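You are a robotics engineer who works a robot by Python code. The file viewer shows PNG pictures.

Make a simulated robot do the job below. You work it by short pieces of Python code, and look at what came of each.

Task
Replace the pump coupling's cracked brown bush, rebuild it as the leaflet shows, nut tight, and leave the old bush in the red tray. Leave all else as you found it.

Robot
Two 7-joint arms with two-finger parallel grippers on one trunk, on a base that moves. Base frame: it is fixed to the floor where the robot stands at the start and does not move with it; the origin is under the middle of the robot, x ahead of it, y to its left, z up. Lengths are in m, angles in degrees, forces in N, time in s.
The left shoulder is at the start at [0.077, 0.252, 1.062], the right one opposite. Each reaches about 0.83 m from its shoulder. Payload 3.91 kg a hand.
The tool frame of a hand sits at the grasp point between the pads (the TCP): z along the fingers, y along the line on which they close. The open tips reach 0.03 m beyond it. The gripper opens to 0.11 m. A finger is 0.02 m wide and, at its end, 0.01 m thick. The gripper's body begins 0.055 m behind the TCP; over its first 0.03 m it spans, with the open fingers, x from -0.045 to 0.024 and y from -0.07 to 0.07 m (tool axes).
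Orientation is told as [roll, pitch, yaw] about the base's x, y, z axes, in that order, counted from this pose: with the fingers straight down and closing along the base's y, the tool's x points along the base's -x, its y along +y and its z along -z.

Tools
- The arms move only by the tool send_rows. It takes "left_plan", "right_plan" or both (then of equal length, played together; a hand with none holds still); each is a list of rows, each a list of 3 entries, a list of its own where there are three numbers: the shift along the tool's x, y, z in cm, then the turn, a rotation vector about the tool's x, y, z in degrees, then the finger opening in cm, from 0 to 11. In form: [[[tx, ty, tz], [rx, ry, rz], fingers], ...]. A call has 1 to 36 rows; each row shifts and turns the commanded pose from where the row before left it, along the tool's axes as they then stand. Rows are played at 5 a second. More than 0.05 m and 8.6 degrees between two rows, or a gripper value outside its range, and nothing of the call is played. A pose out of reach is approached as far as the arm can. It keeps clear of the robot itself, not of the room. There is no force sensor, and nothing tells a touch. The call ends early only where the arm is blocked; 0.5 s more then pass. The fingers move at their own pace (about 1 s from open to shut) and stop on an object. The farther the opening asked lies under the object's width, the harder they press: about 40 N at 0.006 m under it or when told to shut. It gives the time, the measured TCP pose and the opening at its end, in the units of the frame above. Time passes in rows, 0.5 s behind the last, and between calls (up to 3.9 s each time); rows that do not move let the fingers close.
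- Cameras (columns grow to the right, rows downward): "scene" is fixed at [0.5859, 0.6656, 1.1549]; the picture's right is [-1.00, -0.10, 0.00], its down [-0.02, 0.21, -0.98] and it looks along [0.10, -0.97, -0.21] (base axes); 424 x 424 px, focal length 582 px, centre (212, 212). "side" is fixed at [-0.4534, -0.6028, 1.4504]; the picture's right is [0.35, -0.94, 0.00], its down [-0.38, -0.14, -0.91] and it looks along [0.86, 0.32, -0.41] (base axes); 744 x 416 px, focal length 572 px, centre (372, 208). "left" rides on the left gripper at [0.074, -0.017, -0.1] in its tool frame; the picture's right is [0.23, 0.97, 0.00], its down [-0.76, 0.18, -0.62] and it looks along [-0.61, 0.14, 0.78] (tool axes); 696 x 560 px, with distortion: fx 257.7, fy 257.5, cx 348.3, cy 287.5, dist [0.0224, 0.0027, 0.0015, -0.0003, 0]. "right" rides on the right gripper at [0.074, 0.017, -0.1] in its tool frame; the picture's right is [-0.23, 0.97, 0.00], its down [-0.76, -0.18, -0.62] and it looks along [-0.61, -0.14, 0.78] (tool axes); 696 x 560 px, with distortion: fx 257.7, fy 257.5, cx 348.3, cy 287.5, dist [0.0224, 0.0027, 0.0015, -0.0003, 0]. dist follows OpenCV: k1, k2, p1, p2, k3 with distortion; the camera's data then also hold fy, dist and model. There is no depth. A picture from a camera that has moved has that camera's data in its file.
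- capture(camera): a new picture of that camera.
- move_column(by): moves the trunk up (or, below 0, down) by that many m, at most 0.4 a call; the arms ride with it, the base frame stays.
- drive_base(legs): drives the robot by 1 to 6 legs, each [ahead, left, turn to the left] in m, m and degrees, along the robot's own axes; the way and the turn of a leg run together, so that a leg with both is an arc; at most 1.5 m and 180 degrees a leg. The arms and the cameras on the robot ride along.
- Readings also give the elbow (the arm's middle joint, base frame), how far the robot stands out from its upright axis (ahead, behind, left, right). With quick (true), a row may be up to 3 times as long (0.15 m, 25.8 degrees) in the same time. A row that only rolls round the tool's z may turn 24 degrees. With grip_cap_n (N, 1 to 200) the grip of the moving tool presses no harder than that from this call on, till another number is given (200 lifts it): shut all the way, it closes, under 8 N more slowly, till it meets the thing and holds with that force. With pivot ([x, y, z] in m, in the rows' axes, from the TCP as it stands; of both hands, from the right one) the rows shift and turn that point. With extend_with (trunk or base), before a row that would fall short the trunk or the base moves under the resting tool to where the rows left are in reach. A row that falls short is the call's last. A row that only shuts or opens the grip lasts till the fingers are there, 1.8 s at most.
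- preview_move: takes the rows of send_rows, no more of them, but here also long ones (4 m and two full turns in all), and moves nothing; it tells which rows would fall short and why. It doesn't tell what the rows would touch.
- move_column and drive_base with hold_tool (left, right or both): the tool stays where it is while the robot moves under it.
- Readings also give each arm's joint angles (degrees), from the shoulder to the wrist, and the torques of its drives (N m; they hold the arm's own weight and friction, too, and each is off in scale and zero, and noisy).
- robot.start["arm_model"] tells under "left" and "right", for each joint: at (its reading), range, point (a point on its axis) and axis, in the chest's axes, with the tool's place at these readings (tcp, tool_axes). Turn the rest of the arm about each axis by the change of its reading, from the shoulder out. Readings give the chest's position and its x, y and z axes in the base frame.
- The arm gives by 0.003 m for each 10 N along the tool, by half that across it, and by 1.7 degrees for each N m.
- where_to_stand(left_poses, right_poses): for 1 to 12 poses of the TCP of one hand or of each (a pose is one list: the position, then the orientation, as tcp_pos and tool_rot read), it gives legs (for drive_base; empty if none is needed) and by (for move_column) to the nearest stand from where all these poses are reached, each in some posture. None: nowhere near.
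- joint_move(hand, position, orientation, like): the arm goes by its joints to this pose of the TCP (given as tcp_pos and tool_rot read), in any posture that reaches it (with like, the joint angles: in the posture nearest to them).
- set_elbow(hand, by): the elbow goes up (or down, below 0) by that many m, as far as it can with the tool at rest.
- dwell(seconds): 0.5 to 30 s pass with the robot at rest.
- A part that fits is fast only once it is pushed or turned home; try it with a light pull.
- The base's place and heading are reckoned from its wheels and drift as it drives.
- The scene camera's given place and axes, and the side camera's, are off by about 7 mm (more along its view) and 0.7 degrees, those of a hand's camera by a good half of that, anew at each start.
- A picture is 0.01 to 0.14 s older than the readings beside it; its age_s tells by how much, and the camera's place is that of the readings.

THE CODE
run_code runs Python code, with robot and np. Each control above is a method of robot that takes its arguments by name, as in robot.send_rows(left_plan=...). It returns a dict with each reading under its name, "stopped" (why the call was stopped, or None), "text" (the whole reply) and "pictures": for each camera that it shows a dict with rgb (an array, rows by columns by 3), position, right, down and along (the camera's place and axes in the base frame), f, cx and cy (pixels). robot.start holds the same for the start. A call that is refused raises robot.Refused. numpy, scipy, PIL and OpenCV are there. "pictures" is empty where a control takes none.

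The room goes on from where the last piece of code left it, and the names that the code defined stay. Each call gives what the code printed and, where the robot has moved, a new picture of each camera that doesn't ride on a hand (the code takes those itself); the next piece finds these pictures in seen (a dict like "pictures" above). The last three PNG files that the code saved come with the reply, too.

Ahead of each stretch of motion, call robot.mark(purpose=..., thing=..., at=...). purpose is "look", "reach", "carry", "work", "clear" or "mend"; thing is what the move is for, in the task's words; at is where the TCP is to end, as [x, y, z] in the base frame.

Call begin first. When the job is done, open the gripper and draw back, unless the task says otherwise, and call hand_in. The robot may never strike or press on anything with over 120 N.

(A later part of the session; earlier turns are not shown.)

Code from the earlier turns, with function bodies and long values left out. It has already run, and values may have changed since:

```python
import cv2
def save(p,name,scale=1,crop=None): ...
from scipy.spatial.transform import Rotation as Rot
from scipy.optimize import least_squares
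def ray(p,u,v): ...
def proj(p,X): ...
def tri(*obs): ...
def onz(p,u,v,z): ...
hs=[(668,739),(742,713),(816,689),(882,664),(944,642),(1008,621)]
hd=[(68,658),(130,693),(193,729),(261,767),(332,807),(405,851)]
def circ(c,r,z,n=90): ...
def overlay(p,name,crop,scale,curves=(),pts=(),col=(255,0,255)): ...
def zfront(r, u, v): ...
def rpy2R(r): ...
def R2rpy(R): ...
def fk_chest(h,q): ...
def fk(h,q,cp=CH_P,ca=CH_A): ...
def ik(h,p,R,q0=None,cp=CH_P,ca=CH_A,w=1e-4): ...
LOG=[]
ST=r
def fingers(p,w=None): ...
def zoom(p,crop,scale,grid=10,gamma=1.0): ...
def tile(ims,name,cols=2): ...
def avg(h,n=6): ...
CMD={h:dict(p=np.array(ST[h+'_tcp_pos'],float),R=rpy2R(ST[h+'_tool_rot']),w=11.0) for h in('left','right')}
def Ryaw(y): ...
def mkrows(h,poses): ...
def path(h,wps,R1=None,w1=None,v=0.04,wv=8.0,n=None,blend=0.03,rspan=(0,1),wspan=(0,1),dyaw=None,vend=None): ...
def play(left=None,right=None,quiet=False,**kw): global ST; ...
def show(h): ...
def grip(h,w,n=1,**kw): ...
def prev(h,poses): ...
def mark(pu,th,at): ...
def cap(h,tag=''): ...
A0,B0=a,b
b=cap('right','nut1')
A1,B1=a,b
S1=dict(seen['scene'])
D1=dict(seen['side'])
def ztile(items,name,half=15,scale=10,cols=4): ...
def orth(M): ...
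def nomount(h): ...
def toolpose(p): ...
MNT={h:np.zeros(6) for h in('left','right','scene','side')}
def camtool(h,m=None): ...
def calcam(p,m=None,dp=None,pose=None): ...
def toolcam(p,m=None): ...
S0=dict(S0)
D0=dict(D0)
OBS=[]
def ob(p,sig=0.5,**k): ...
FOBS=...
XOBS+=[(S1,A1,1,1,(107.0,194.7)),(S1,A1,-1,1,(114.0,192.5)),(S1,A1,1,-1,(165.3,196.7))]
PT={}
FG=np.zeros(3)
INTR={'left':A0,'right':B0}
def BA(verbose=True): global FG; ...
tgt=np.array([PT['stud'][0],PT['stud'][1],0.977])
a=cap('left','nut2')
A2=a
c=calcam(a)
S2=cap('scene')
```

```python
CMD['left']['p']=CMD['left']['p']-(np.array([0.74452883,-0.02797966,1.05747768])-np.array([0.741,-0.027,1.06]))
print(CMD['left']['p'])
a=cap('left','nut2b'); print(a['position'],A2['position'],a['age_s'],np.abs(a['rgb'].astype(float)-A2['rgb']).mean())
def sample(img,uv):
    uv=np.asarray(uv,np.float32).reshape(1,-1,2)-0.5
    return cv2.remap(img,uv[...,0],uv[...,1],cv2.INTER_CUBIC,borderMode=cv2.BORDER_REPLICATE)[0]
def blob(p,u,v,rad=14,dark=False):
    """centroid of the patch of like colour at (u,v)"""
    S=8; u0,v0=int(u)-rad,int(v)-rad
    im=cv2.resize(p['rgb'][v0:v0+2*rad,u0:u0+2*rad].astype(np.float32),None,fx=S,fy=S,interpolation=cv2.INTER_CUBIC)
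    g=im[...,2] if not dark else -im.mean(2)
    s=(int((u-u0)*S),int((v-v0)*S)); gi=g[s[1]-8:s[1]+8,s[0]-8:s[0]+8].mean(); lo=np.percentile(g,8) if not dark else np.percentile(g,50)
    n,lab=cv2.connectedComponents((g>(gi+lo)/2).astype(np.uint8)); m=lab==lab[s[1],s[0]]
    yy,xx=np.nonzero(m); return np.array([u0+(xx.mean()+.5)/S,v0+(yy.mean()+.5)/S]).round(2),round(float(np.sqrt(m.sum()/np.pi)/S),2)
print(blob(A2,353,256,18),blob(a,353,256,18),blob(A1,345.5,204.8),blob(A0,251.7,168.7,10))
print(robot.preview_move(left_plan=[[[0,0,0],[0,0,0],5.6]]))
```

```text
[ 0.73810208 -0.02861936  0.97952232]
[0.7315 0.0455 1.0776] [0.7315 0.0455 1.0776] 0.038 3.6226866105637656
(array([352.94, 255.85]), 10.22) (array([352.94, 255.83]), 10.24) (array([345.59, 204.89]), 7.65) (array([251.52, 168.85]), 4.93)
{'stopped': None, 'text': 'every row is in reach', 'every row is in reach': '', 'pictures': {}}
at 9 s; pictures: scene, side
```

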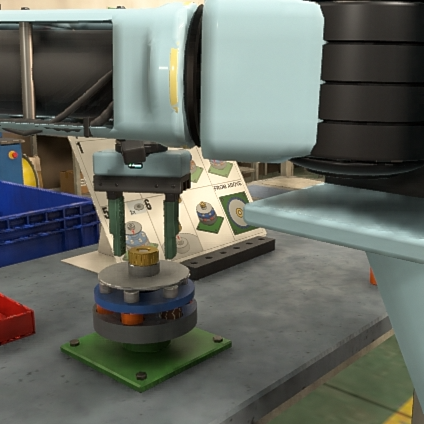

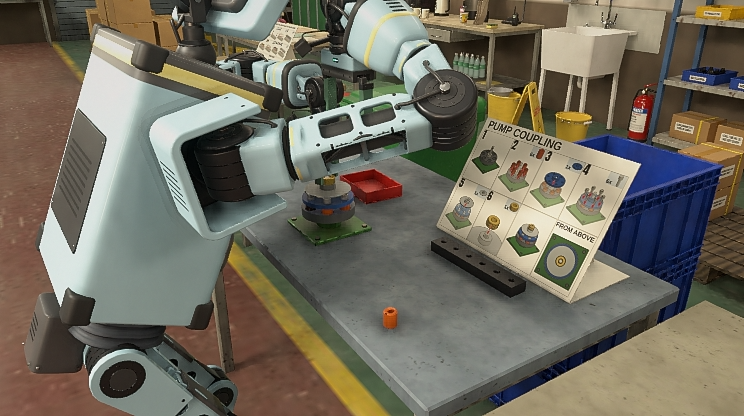

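```python
ztile([(A2,251.5,191),(A2,452,180),(A2,299.5,223),(A2,404,245),(A2,393.5,271),(S2,120,256),(S2,165.6,259),(A2,*proj(calcam(A2),PT['bb'])[0])],'a.png')
print(proj(calcam(A2),[PT['ba'],PT['bb'],PT['bc']]))
def intool(p,u,v,z):
    return onz(toolcam(p),u,v,z)
for z in(.020,.022,.024): print(z,intool(A2,352.94,255.85,z)*1e3)
```

```text
[[252.71228157 191.65358511]
 [348.25422777  44.76210813]
 [457.27511887 182.45348498]]
0.02 [ 2.30185606  1.30764242 20.        ]
0.022 [ 1.10605424  1.61821976 22.        ]
0.024 [-0.08974758  1.92879711 24.        ]
at 9 s; pictures: a.png
```

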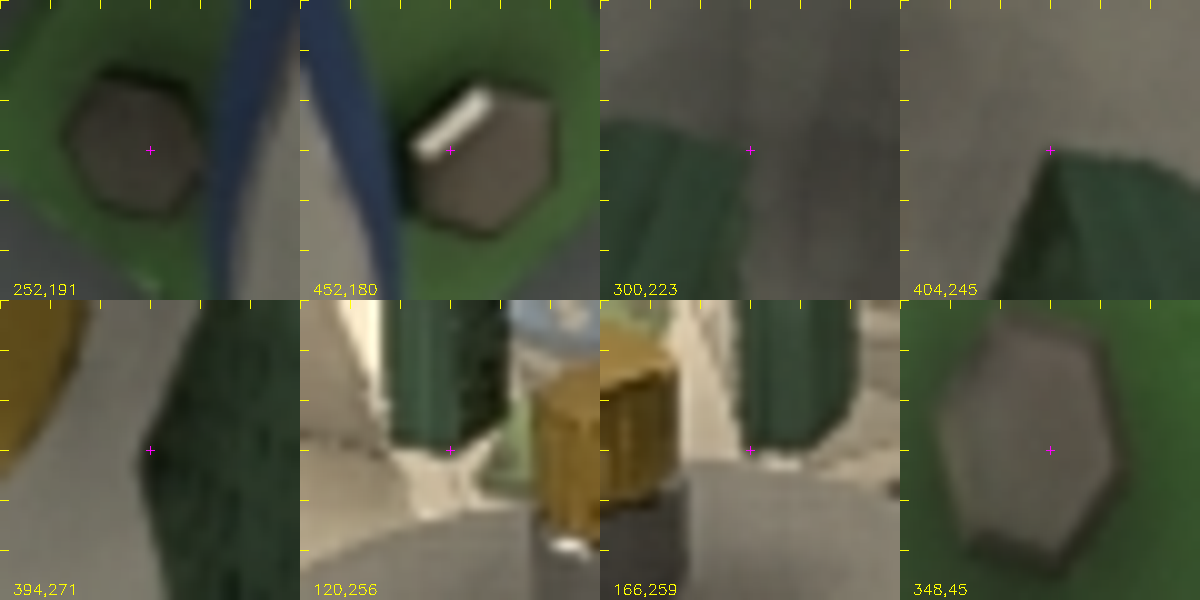

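```python
ob(A2,ba=(250.3,190.9),bb=(345.7,43.4),bc=(456.0,181.6)); ob(A2,0.3,stud=(352.94,255.85))
FOBS+=[('left',.056,1,-1,(299.8,223.0)),('left',.056,1,1,(404.3,244.9)),('left',.056,-1,1,(392.8,271.8))]
XOBS+=[(S2,A2,1,1,(120.4,256.8)),(S2,A2,1,-1,(165.5,259.0))]
S2=S1 if False else S2
import inspect
BA()
c=calcam(A2); print('stud in tool',c['R'].T@(PT['stud']-c['P'])*1e3, c['P'])
```

```text
rms [np.float64(0.3), np.float64(0.57), np.float64(0.68)] FG [-0.24  1.36 -0.09]
left [-1.3  0.2  1.5] [ 0.16 -0.1   0.35] +- [0.5 0.4 0.8]
right [-3.7  0.8  3.1] [0.02 0.21 0.14] +- [0.5 0.5 0.8]
scene [7.3 2.  2.5] [-0.05 -0.59 -0.85] +- [2.5 3.2 2.8]
side [-3.1  5.   1.8] [ 0.08 -0.29  0.47] +- [6.9 7.1 5.2]
ba [ 0.6486 -0.0415  0.834 ] [0.6 0.6 1.3]
bb [0.7284 0.0635 0.8343] [0.6 0.6 1.3]
bc [ 0.8338 -0.0172  0.8349] [0.9 0.7 1.5]
bush [ 0.3916 -0.3137  0.8507] [1.4 1.6 2.1]
r0 [ 0.7141 -0.3343  0.8448] [1.2 1.6 1.9]
r1 [ 0.6904 -0.3689  0.8446] [1.2 1.7 2. ]
r2 [ 0.6659 -0.4029  0.8447] [1.2 1.9 2.1]
r3 [ 0.6416 -0.4375  0.8452] [1.2 2.  2.2]
r4 [ 0.6181 -0.4719  0.8448] [1.4 2.2 2.4]
r5 [ 0.5925 -0.506   0.845 ] [1.6 2.5 2.5]
stud [ 0.7408 -0.0294  0.9554] [0.5 0.5 0.9]
stud in tool [ 0.67101924  1.83175059 22.59555173] [ 0.73890561 -0.02988634  0.97795654]
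at 9 s; pictures: none, as the robot has not moved
```

```python
def shift_tool(h,d): return CMD[h]['p']+CMD[h]['R']@(np.array(d)*1e-3)
tgt=shift_tool('left',[0.7,1.8,1.2])
mark('reach','nut',tgt)
R=CMD['left']['R']
play(left=[(tgt,R,4.8),(tgt,R,4.4),(tgt,R,3.0)])
a=cap('left','nut3'); c=calcam(a); print(c['P'],R2rpy(c['R']))
uv,rr=blob(a,349,256,18); print(uv,rr,intool(a,*uv,0.9554*0+0.0214)*1e3)
save(a,'a.png',5,(250,160,450,320)); save(cap('scene'),'b.png',8,(90,210,200,310))
```

```text
left t 10.1 tcp [0.7422, -0.0302, 0.9776] rot [0.1, 0.3, -97.8] w 0.0372 | err mm [ 2.2 -2.  -0.7] deg [ 0.3 -0.1  0.2] 
   q [116.5, 29.5, -91.2, 114.4, -88.4, 89.4, -158.3] tau [15.42, 0.03, 7.09, 0.24, 0.66, 0.31, 0.06]
[ 0.74163377 -0.02998956  0.97723887] [  0.11468028   0.27691713 -97.8733095 ]
[349.15 256.38] 10.35 [ 0.60297027 -0.34085648 21.4       ]
at 10 s; pictures: scene, side, a.png, b.png
```

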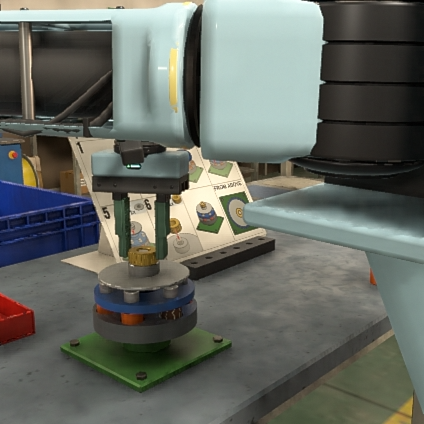

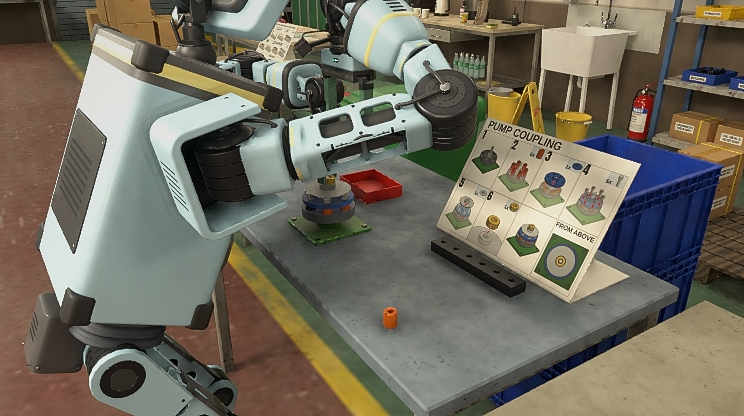

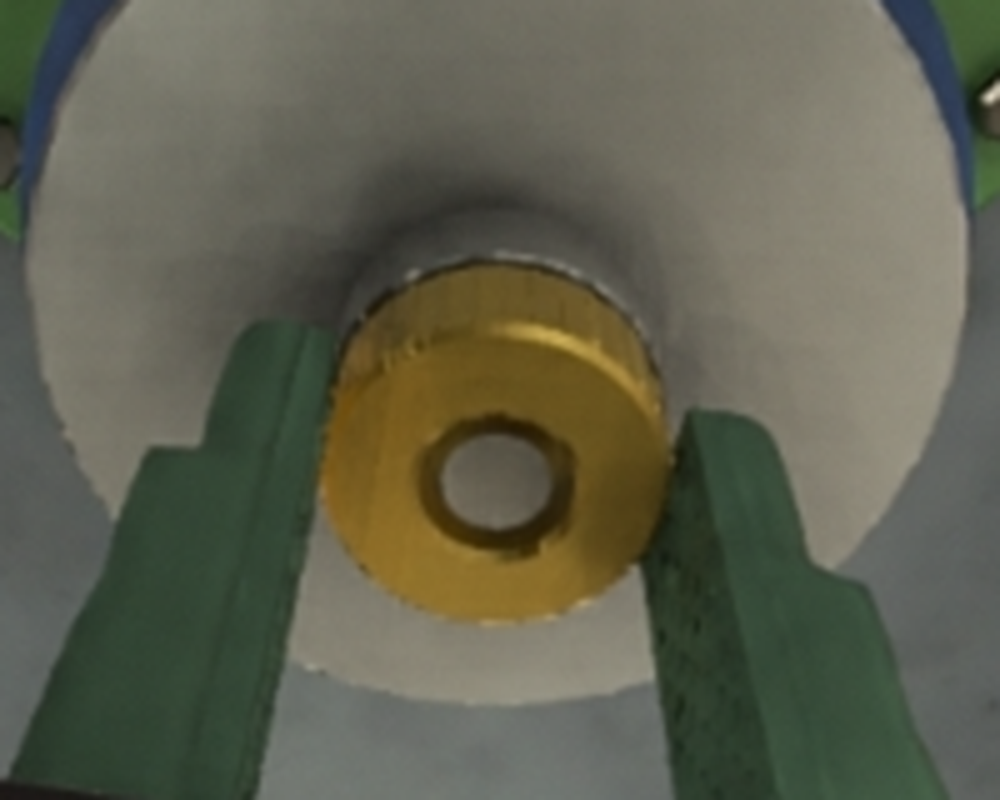

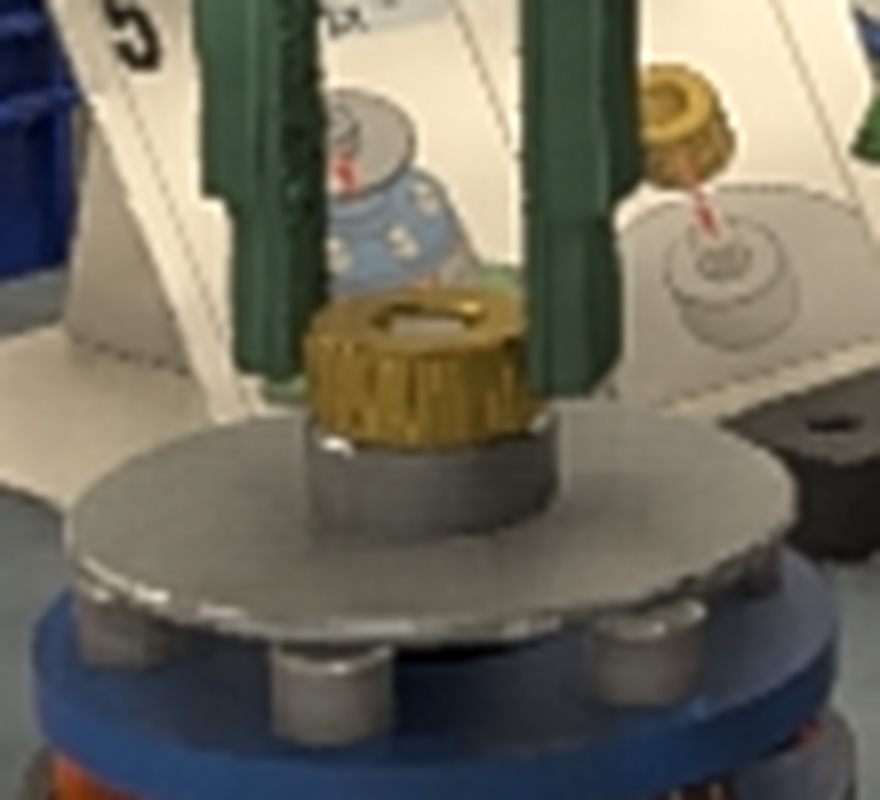

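```python
A3=a
def roll(h,deg,step=16,w=None):
    """pure roll; deg>0 is anticlockwise from above"""
    c=CMD[h]; n=1
    while True:
        k=np.arange(n)+.5; m=min(2,n/2); u=np.minimum(1,np.minimum(k/m,(n-k)/m)+.1); u=np.cumsum(u)/u.sum()
        if np.diff(np.r_[0,u]).max()*abs(deg)<=step: break
        n+=1
    return [(c['p'].copy(),c['R']@Rot.from_rotvec([0,0,-deg*x],degrees=True).as_matrix(),c['w'] if w is None else w) for x in u]
mark('work','nut',CMD['left']['p'])
play(left=roll('left',120))
a=cap('left','nut4'); A4=a; c=calcam(a); print(c['P'],R2rpy(c['R']))
save(a,'a.png',2,(100,0,600,350)); save(cap('scene'),'b.png',6,(80,210,210,350))
```

```text
left t 12.5 tcp [0.7419, -0.0306, 0.9781] rot [0.1, 0.0, 22.0] w 0.0372 | err mm [ 1.9 -2.4 -0.2] deg [0.1 0.  0. ] 
   q [116.8, 29.7, -92.5, 114.4, -88.2, 87.8, -38.8] tau [16.02, 1.89, 6.65, -1.58, 0.0, 1.53, 0.02]
[ 0.74133633 -0.02998597  0.97815679] [ 0.06932354  0.08297637 21.98813958]
at 12 s; pictures: scene, side, a.png, b.png
```

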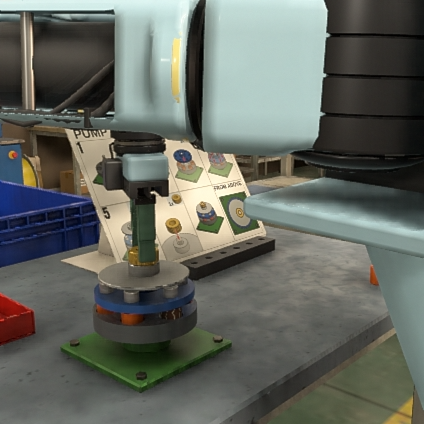

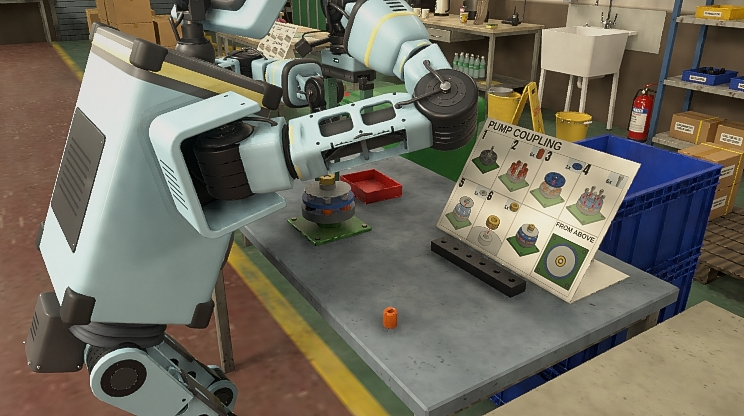

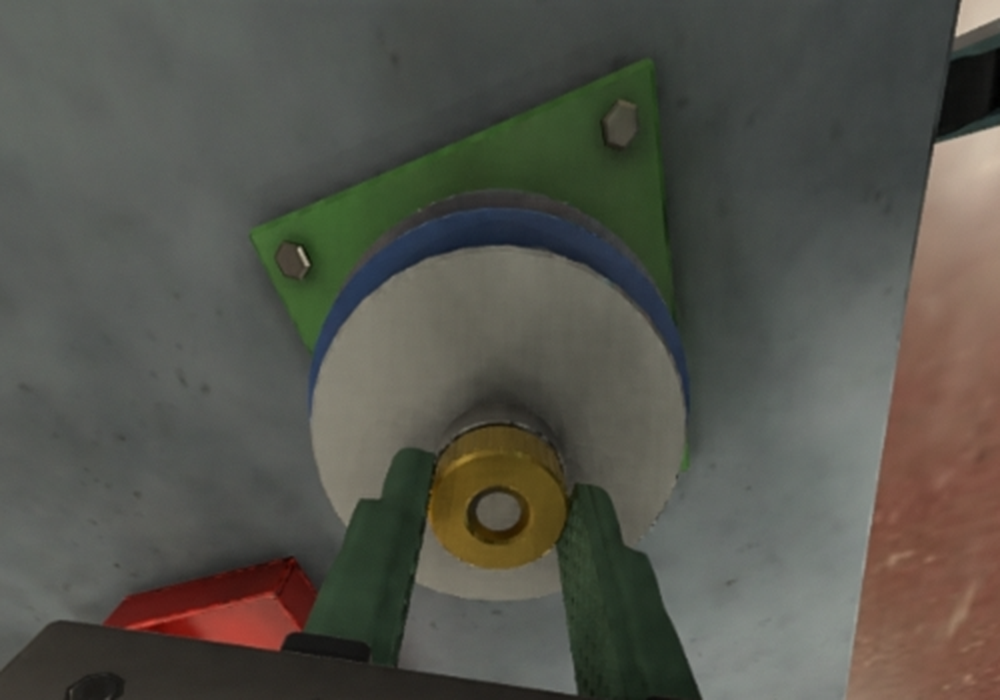

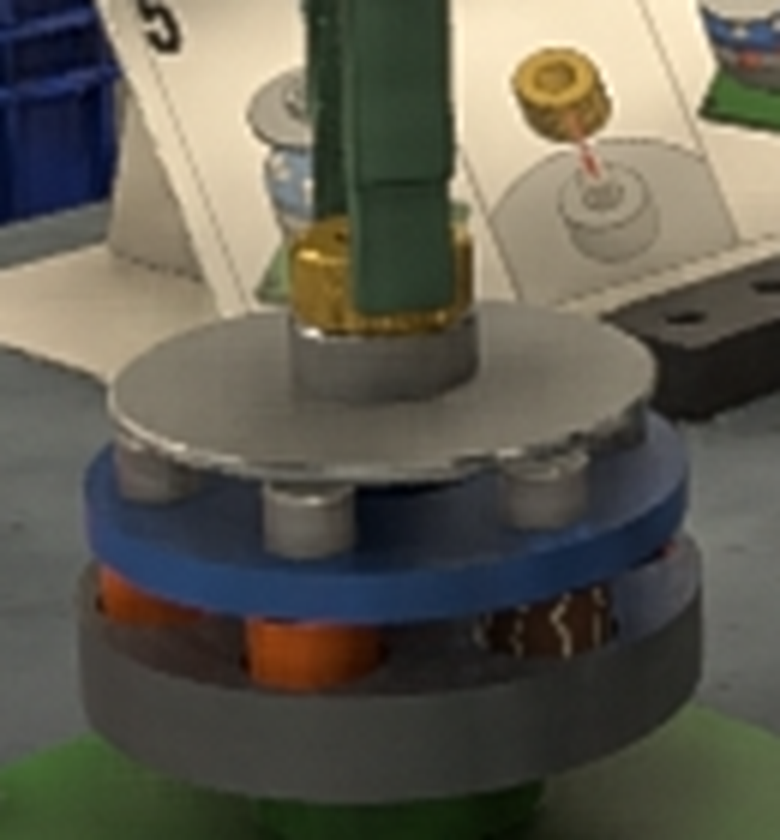

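```python
def screw(h,deg,dz,step=20):
    """roll with the axial travel put in the slow first and last rows"""
    c=CMD[h]; sg=np.sign(deg); mid=abs(deg)-14; n=int(np.ceil(mid/step)); a=[7]+[mid/n]*n+[7]; out=[]; t=0
    for i,x in enumerate(a):
        t+=x; z=dz/2 if i<len(a)-1 else dz
        out.append((c['p']+np.array([0,0,z]),c['R']@Rot.from_rotvec([0,0,-sg*t],degrees=True).as_matrix(),c['w']))
    return out
mark('work','nut',CMD['left']['p']+[0,0,.003])
play(left=screw('left',204,0.003))
a=cap('left','nut5'); A5=a; c=calcam(a); print(c['P'],R2rpy(c['R']))
print(blob(a,349,256,18))
save(a,'a.png',2,(100,0,600,350)); save(cap('scene'),'b.png',6,(80,210,210,350))
```

```text
left t 15.2 tcp [0.741, -0.0293, 0.9794] rot [0.0, 0.0, -133.9] w 0.0372 | err mm [ 1.  -1.1 -1.9] deg [-0.   0.   0.1] 
   q [119.8, 29.7, -95.0, 114.8, -86.7, 85.8, 165.3] tau [15.72, 0.86, 8.19, -1.27, 0.77, 1.16, -0.02]
[ 0.74082909 -0.02888318  0.97925397] [ 3.30158778e-02 -7.59037951e-02 -1.34013491e+02]
(array([348.62, 254.45]), 10.49)
at 15 s; pictures: scene, side, a.png, b.png
```

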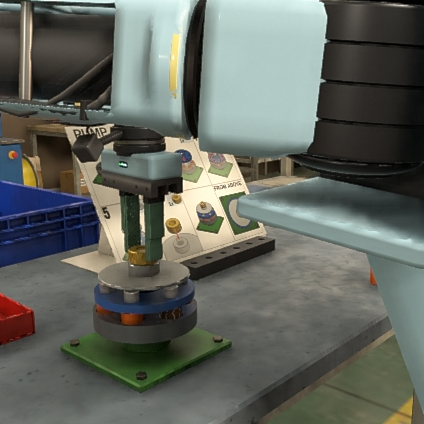

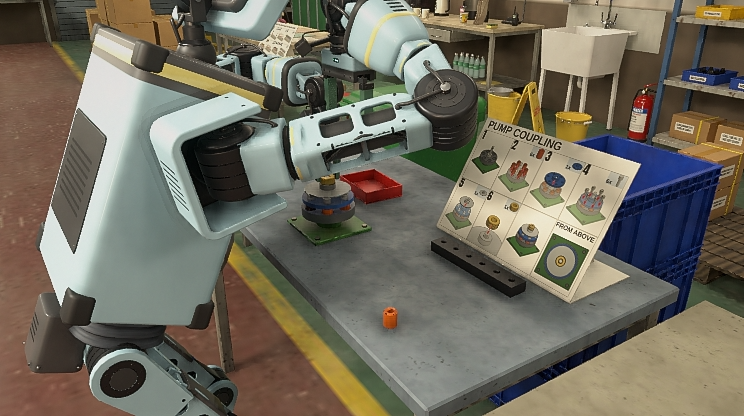

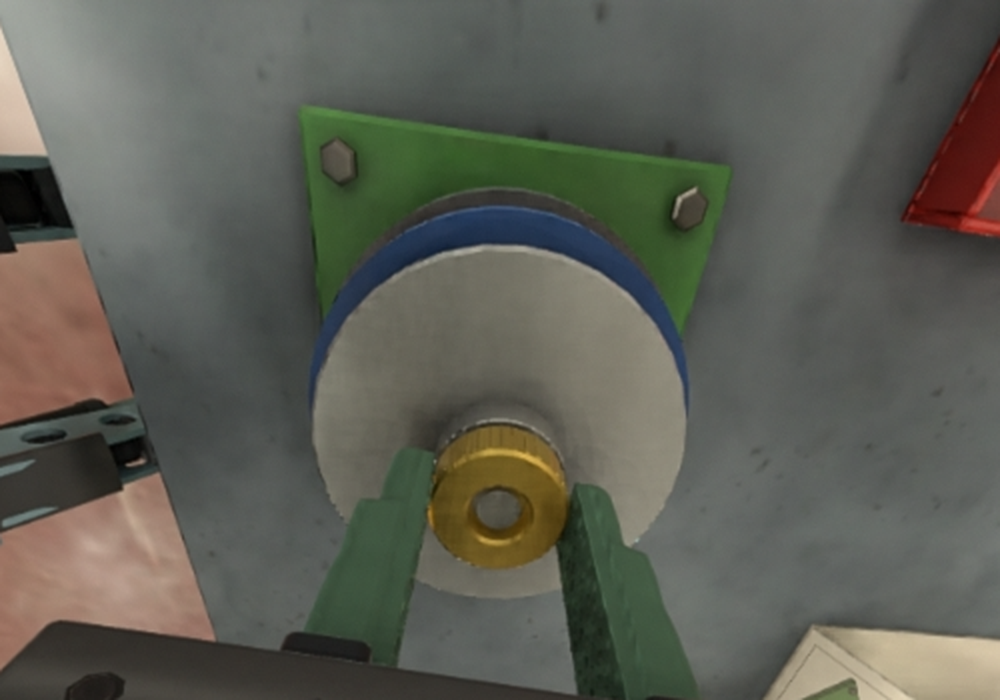

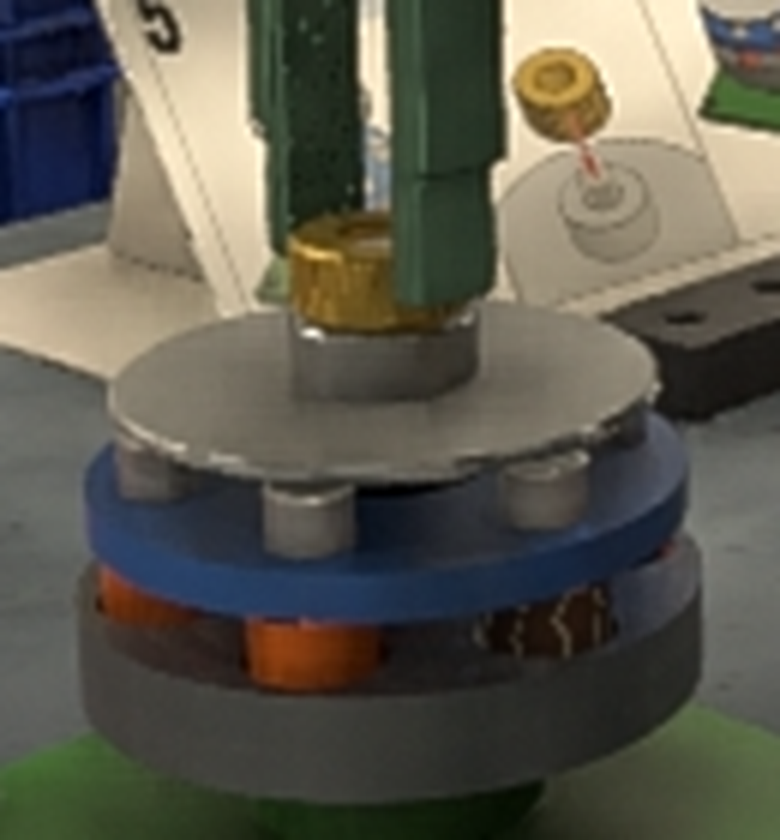

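```python
tgt=CMD['left']['p']+[0,0,.003]
mark('work','nut',tgt)
play(left=[(tgt,CMD['left']['R'],3.0)])
a=cap('left','nut6'); c=calcam(a); print(c['P'],R2rpy(c['R']))
print(blob(a,349,255,18))
tile([zoom(x,(300,200,400,300),5) for x in (A3,A4,A5,a)],'a.png'); save(cap('scene'),'b.png',6,(80,210,210,350))
```

```text
left t 15.5 tcp [0.741, -0.0293, 0.9794] rot [0.0, 0.0, -133.8] w 0.0372 | err mm [ 1.  -1.1 -4.9] deg [-0.   0.   0.2] 
   q [119.8, 29.7, -95.0, 114.7, -86.7, 85.8, 165.4] tau [18.22, 0.7, 8.98, -1.04, 0.57, 1.13, 0.0]
[ 0.74083171 -0.02886677  0.97920524] [ 3.45586196e-02 -7.75235803e-02 -1.33920997e+02]
(array([348.77, 254.61]), 10.37)
at 16 s; pictures: scene, side, a.png, b.png
```

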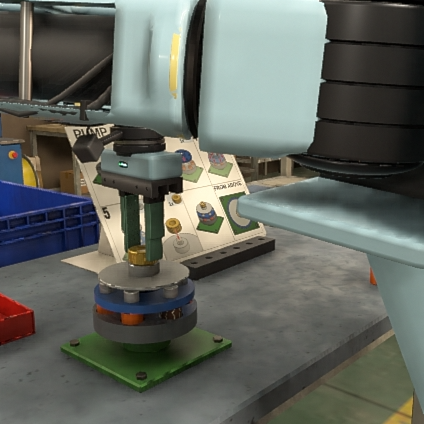

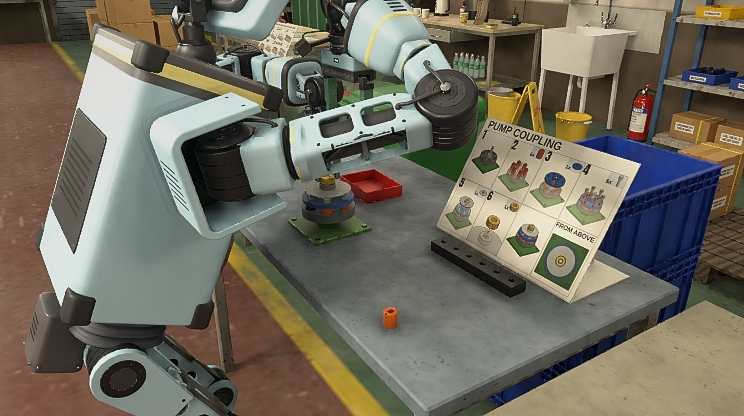

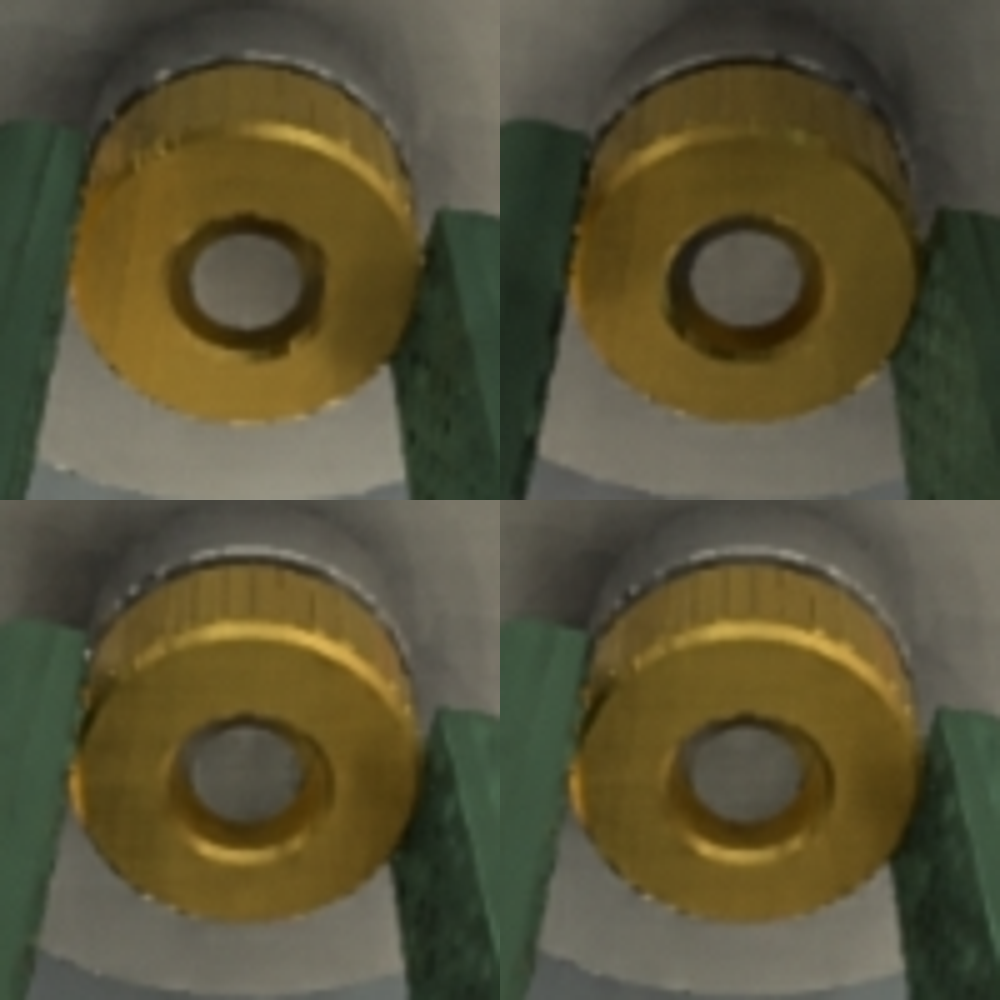

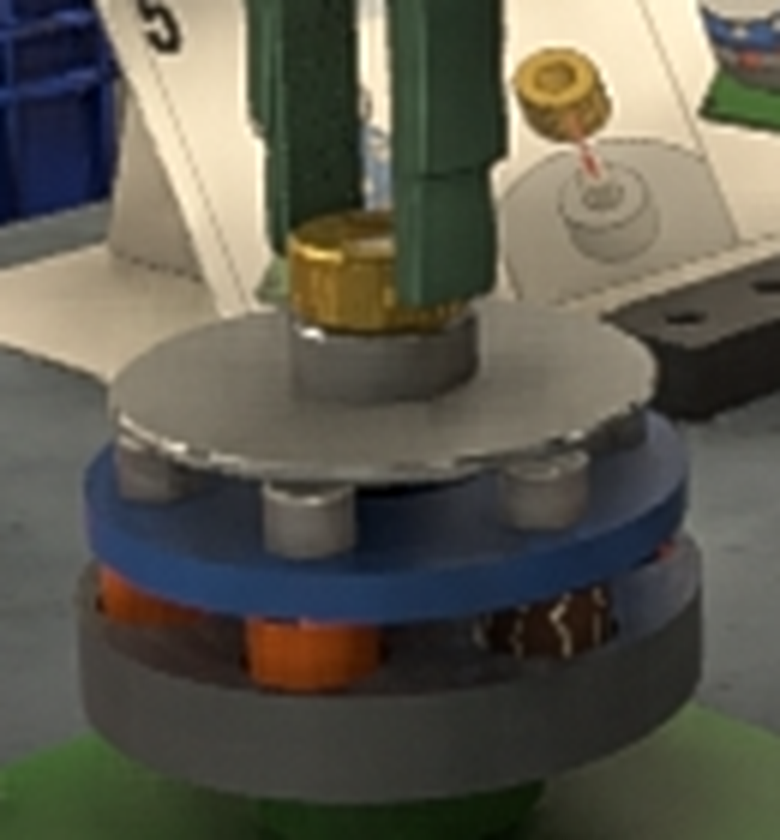

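```python
def rewind(h,deg,dz,wopen=5.0,wclose=3.0):
    c=CMD[h]; p=c['p']+np.array([0,0,dz]); R=c['R']
    out=[(p,R,c['w']),(p,R,wopen)]
    sg=np.sign(deg); mid=abs(deg)-24; n=int(np.ceil(mid/23.5)); t=0
    for x in [12]+[mid/n]*n+[12]:
        t+=x; out.append((p,R@Rot.from_rotvec([0,0,-sg*t],degrees=True).as_matrix(),wopen))
    out.append((p,out[-1][1],wopen-0.4))
    out.append((p,out[-1][1],wclose))
    return out
print(CMD['left']['p'])
mark('work','nut',CMD['left']['p']+[0,0,-.005])
play(left=rewind('left',-324,-0.005))
a=cap('left','nut7'); print(blob(a,349,255,18),calcam(a)['P'])
play(left=screw('left',324,0.005))
b=cap('left','nut8'); print(blob(b,349,254,18),calcam(b)['P'])
tile([zoom(x,(300,200,400,300),5) for x in (a,b)],'a.png'); save(cap('scene'),'b.png',6,(80,210,210,350))
```

```text
[ 0.73998199 -0.02817668  0.98432232]
left t 20.5 tcp [0.741, -0.0289, 0.9796] rot [-0.1, 0.3, -97.9] w 0.0371 | err mm [ 1.  -0.7  0.3] deg [0.3 0.1 0.1] 
   q [115.5, 29.6, -90.8, 114.2, -88.7, 89.6, -158.7] tau [15.25, -0.15, 7.7, -1.57, 0.07, 0.28, 0.01]
(array([348.79, 255.68]), 10.2) [ 0.74121573 -0.02907727  0.9794276 ]
left t 24.5 tcp [0.7419, -0.0298, 0.9799] rot [0.1, 0.0, -134.2] w 0.037 | err mm [ 1.9 -1.6 -4.4] deg [-0.1 -0.1 -0.2] 
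   q [120.5, 29.6, -95.5, 114.7, -86.2, 85.5, 165.2] tau [17.37, 1.54, 9.38, -1.22, 0.21, 0.67, -0.02]
(array([347.94, 253.45]), 10.24) [ 0.74138933 -0.03001385  0.97955479]
at 24 s; pictures: scene, side, a.png, b.png
```

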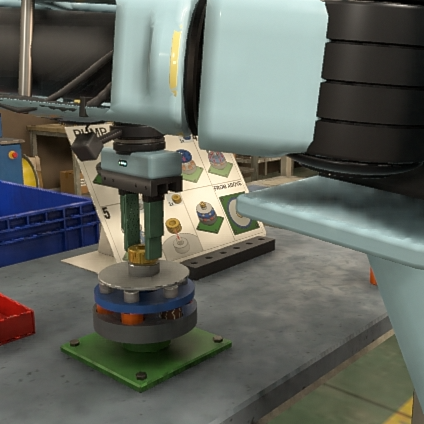

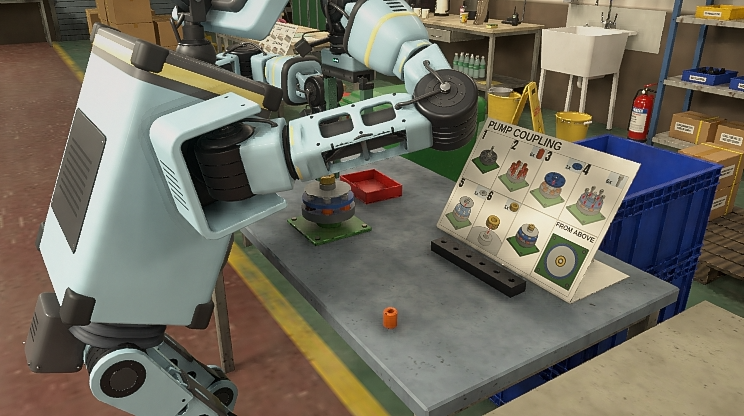

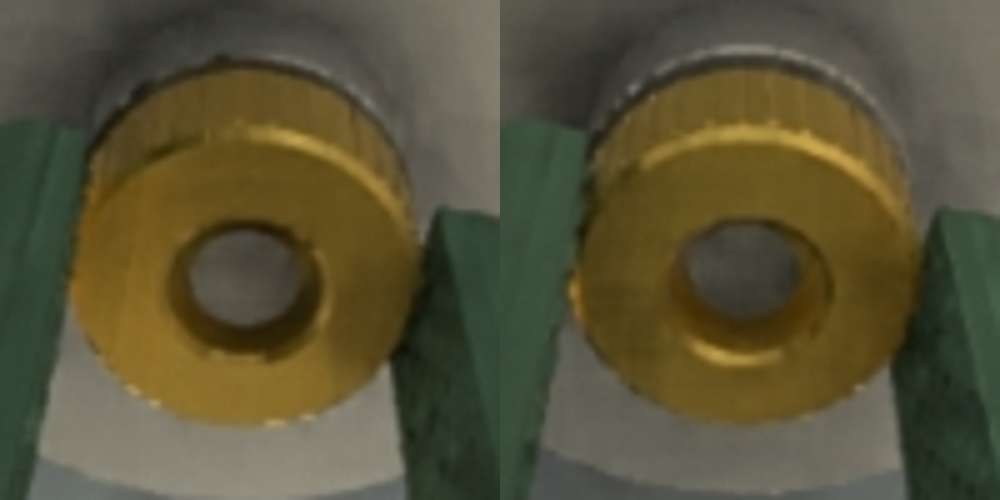

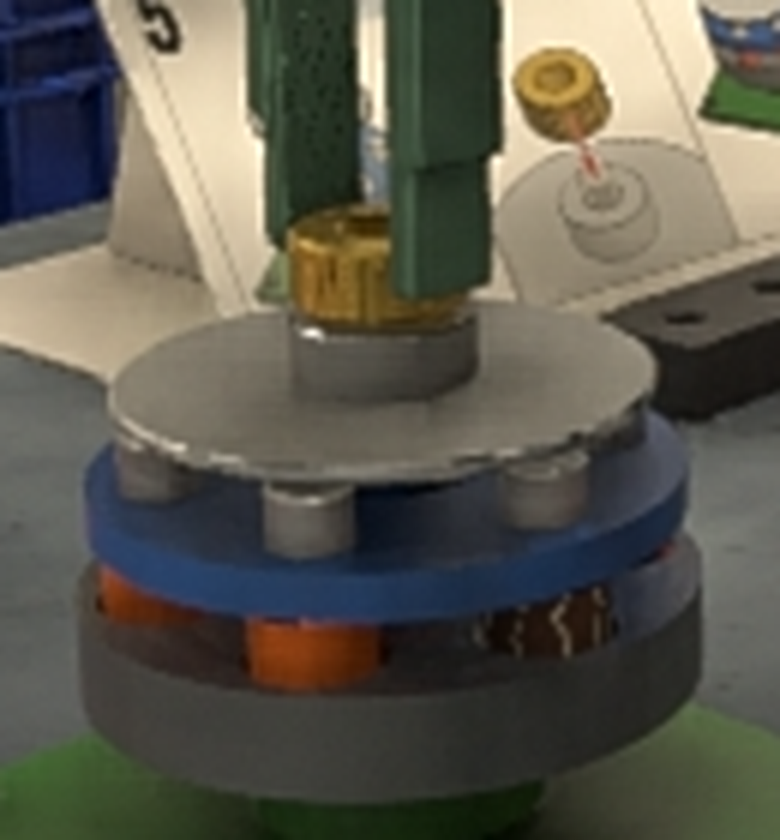

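```python
TURN=648; ims=[]
for k in range(2):
    mark('work','nut',CMD['left']['p']+[0,0,.001])
    play(left=rewind('left',-324,-0.004),quiet=True)
    a=cap('left','nutA'); z0=calcam(a)['P'][2]
    play(left=screw('left',324,0.0052)); TURN+=324
    b=cap('left','nutB'); z1=calcam(b)['P'][2]
    print(TURN,z0,z1,CMD['left']['p'][2]); ims+=[zoom(x,(300,200,400,300),5) for x in (a,b)]
    if ST['stopped'] or CMD['left']['p'][2]-z1<0.0028: break
tile(ims,'a.png'); save(cap('scene'),'b.png',6,(80,210,210,350))
```

```text
left t 33.5 tcp [0.744, -0.0299, 0.9799] rot [0.0, 0.1, -133.9] w 0.0361 | err mm [ 4.  -1.7 -5.6] deg [ 0.1 -0.1  0.1] 
   q [121.3, 29.5, -96.2, 114.6, -85.8, 85.1, 165.4] tau [19.08, 0.71, 11.17, -2.12, 0.15, 0.62, -0.04]
972 0.9780722879606224 0.9801076678715969 0.98552232
left t 42.5 tcp [0.7426, -0.0299, 0.9826] rot [0.1, 0.1, -134.0] w 0.0362 | err mm [ 2.6 -1.7 -4.1] deg [ 0.  -0.1 -0. ] 
   q [122.3, 29.5, -97.1, 114.6, -85.0, 84.3, 164.9] tau [17.07, 0.19, 9.52, -3.35, 0.09, 0.26, -0.01]
1296 0.9804815801514559 0.982144840186491 0.9867223199999999
at 43 s; pictures: scene, side, a.png, b.png
```

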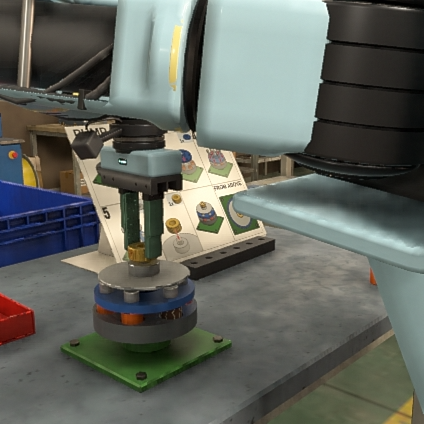

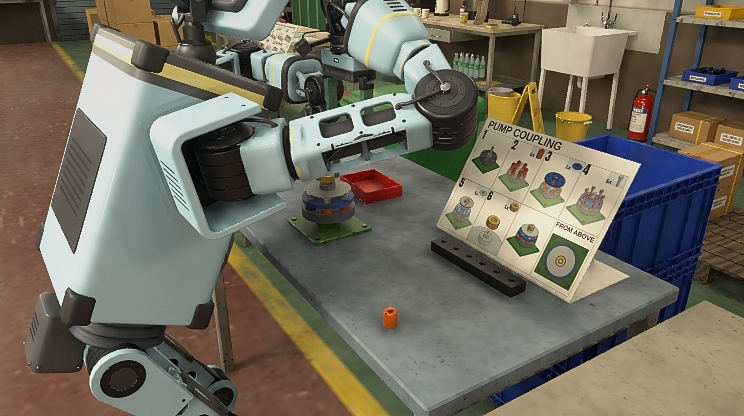

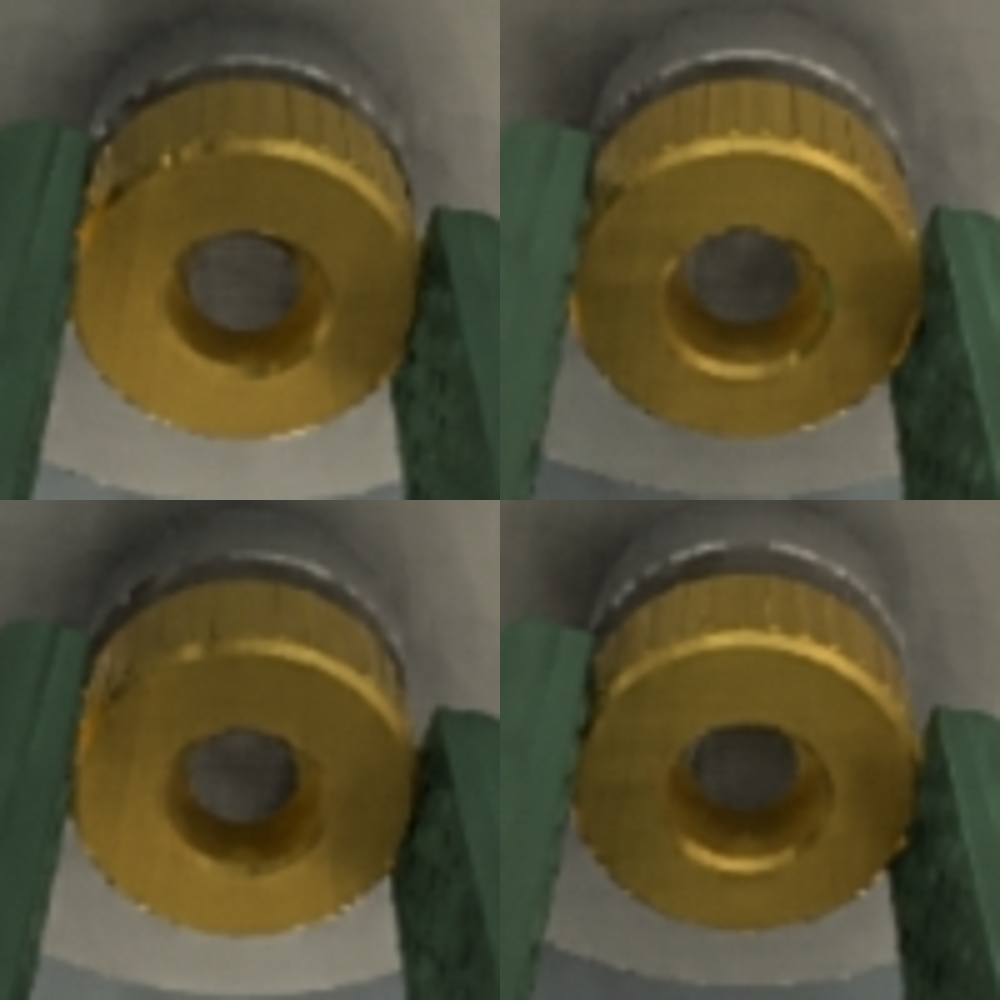

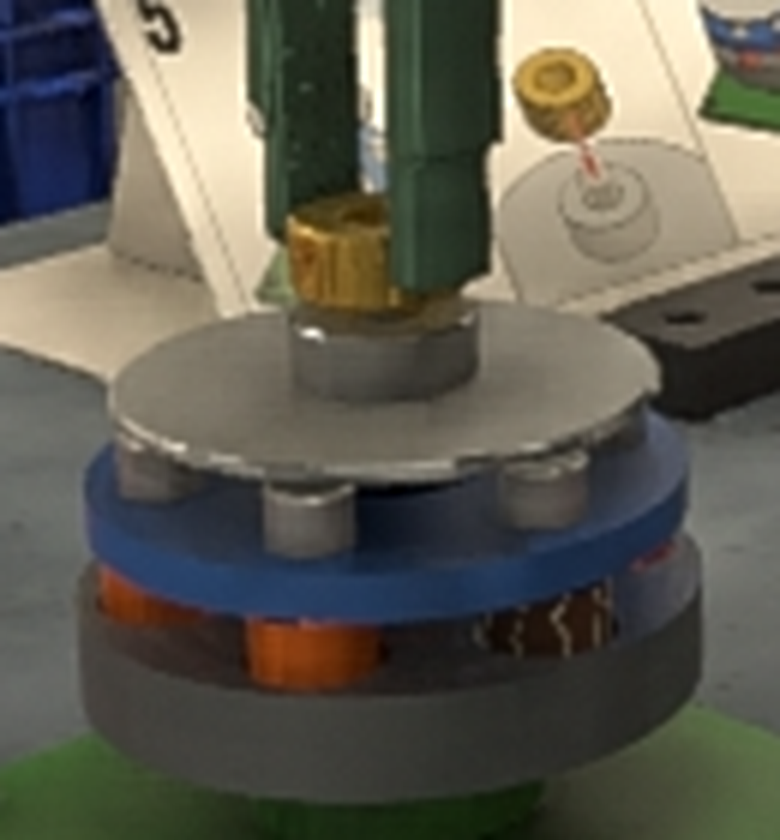

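```python
ims=[]
for k in range(1):
    mark('work','nut',CMD['left']['p']+[0,0,.001])
    play(left=rewind('left',-324,-0.004))
    a=cap('left','nutA'); z0=calcam(a)['P'][2]
    play(left=screw('left',324,0.0056)); TURN+=324
    b=cap('left','nutB'); z1=calcam(b)['P'][2]
    print(TURN,z0,z1,CMD['left']['p'][2]); ims+=[zoom(x,(300,200,400,300),5) for x in (a,b)]
tile(ims,'a.png'); save(cap('scene'),'b.png',6,(80,210,210,350))
```

```text
left t 47.5 tcp [0.7422, -0.0295, 0.9824] rot [-0.2, 0.1, -98.1] w 0.0371 | err mm [ 2.2 -1.3 -0.3] deg [ 0.1  0.2 -0.1] 
   q [116.9, 29.8, -91.5, 114.3, -87.6, 88.9, -159.0] tau [15.5, 1.82, 7.22, -3.1, -0.14, 0.48, -0.17]
left t 51.6 tcp [0.7412, -0.0287, 0.9865] rot [-0.2, 0.0, -134.3] w 0.0367 | err mm [ 1.2 -0.5 -1.8] deg [ 0.1  0.1 -0.3] 
   q [124.0, 29.4, -98.0, 114.3, -83.4, 83.7, 164.4] tau [15.67, 0.68, 8.19, -2.77, 0.14, 0.16, -0.22]
1620 0.9820275328748576 0.9868320698974485 0.98832232
at 52 s; pictures: scene, side, a.png, b.png
```

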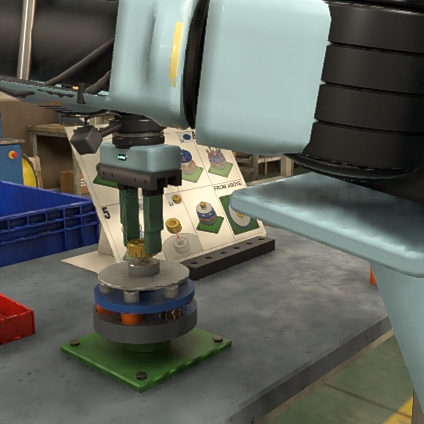

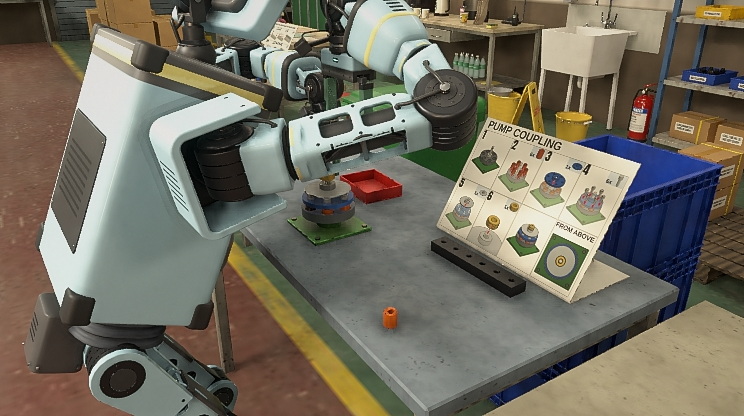

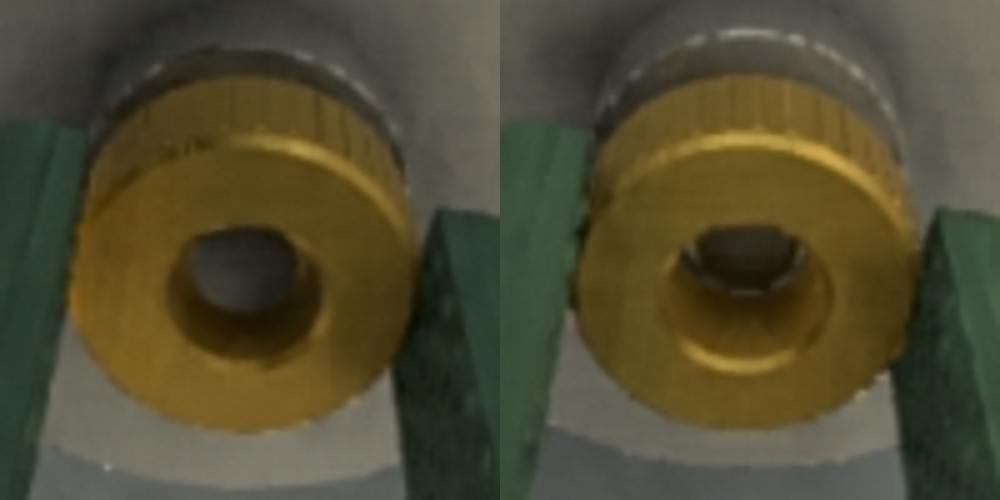

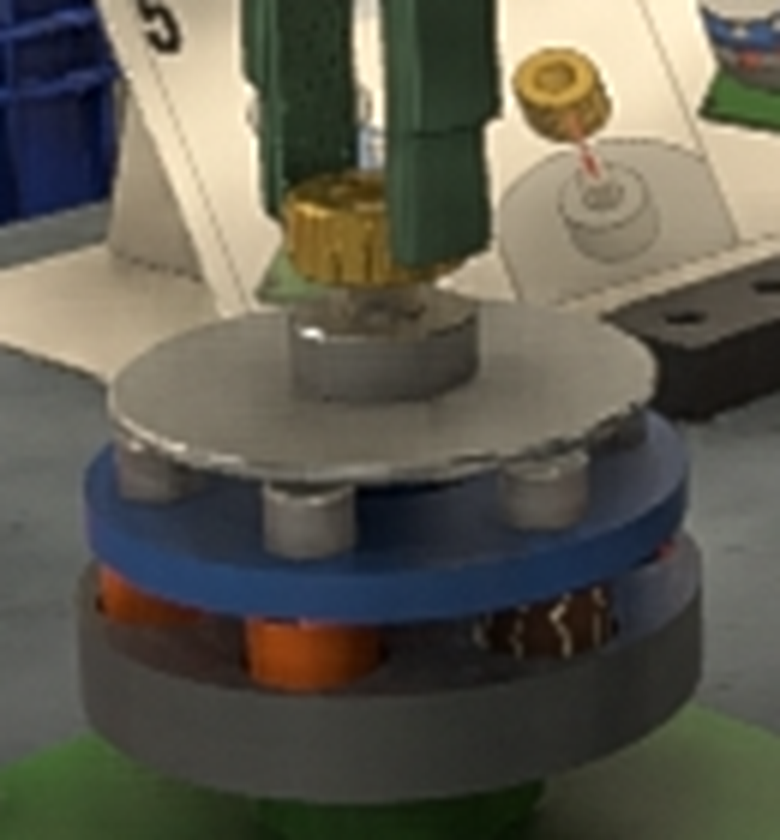

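```python
A6=b
for p in (A4,A5): print(proj(calcam(p),[PT['ba'],PT['bb'],PT['bc'],PT['ba']+PT['bc']-PT['bb']]).round(1))
ztile([(A4,246.5,130.5),(A4,410,62),(A4,225.5,118),(A4,426.5,29.5),(A5,269,81),(A5,444.5,105),(A5,250,53.5),(A5,466,84),(A1,340.7,27),(A1,443,158),(A1,253,169),(S0,140.8,390)],'a.png')
```

```text
[[411.1  64.8]
 [431.9 229.6]
 [311.1 263.2]
 [246.3 131.8]]
[[281.  242.1]
 [269.8  82.4]
 [445.6 106.9]
 [403.8 254.4]]
at 52 s; pictures: a.png
```

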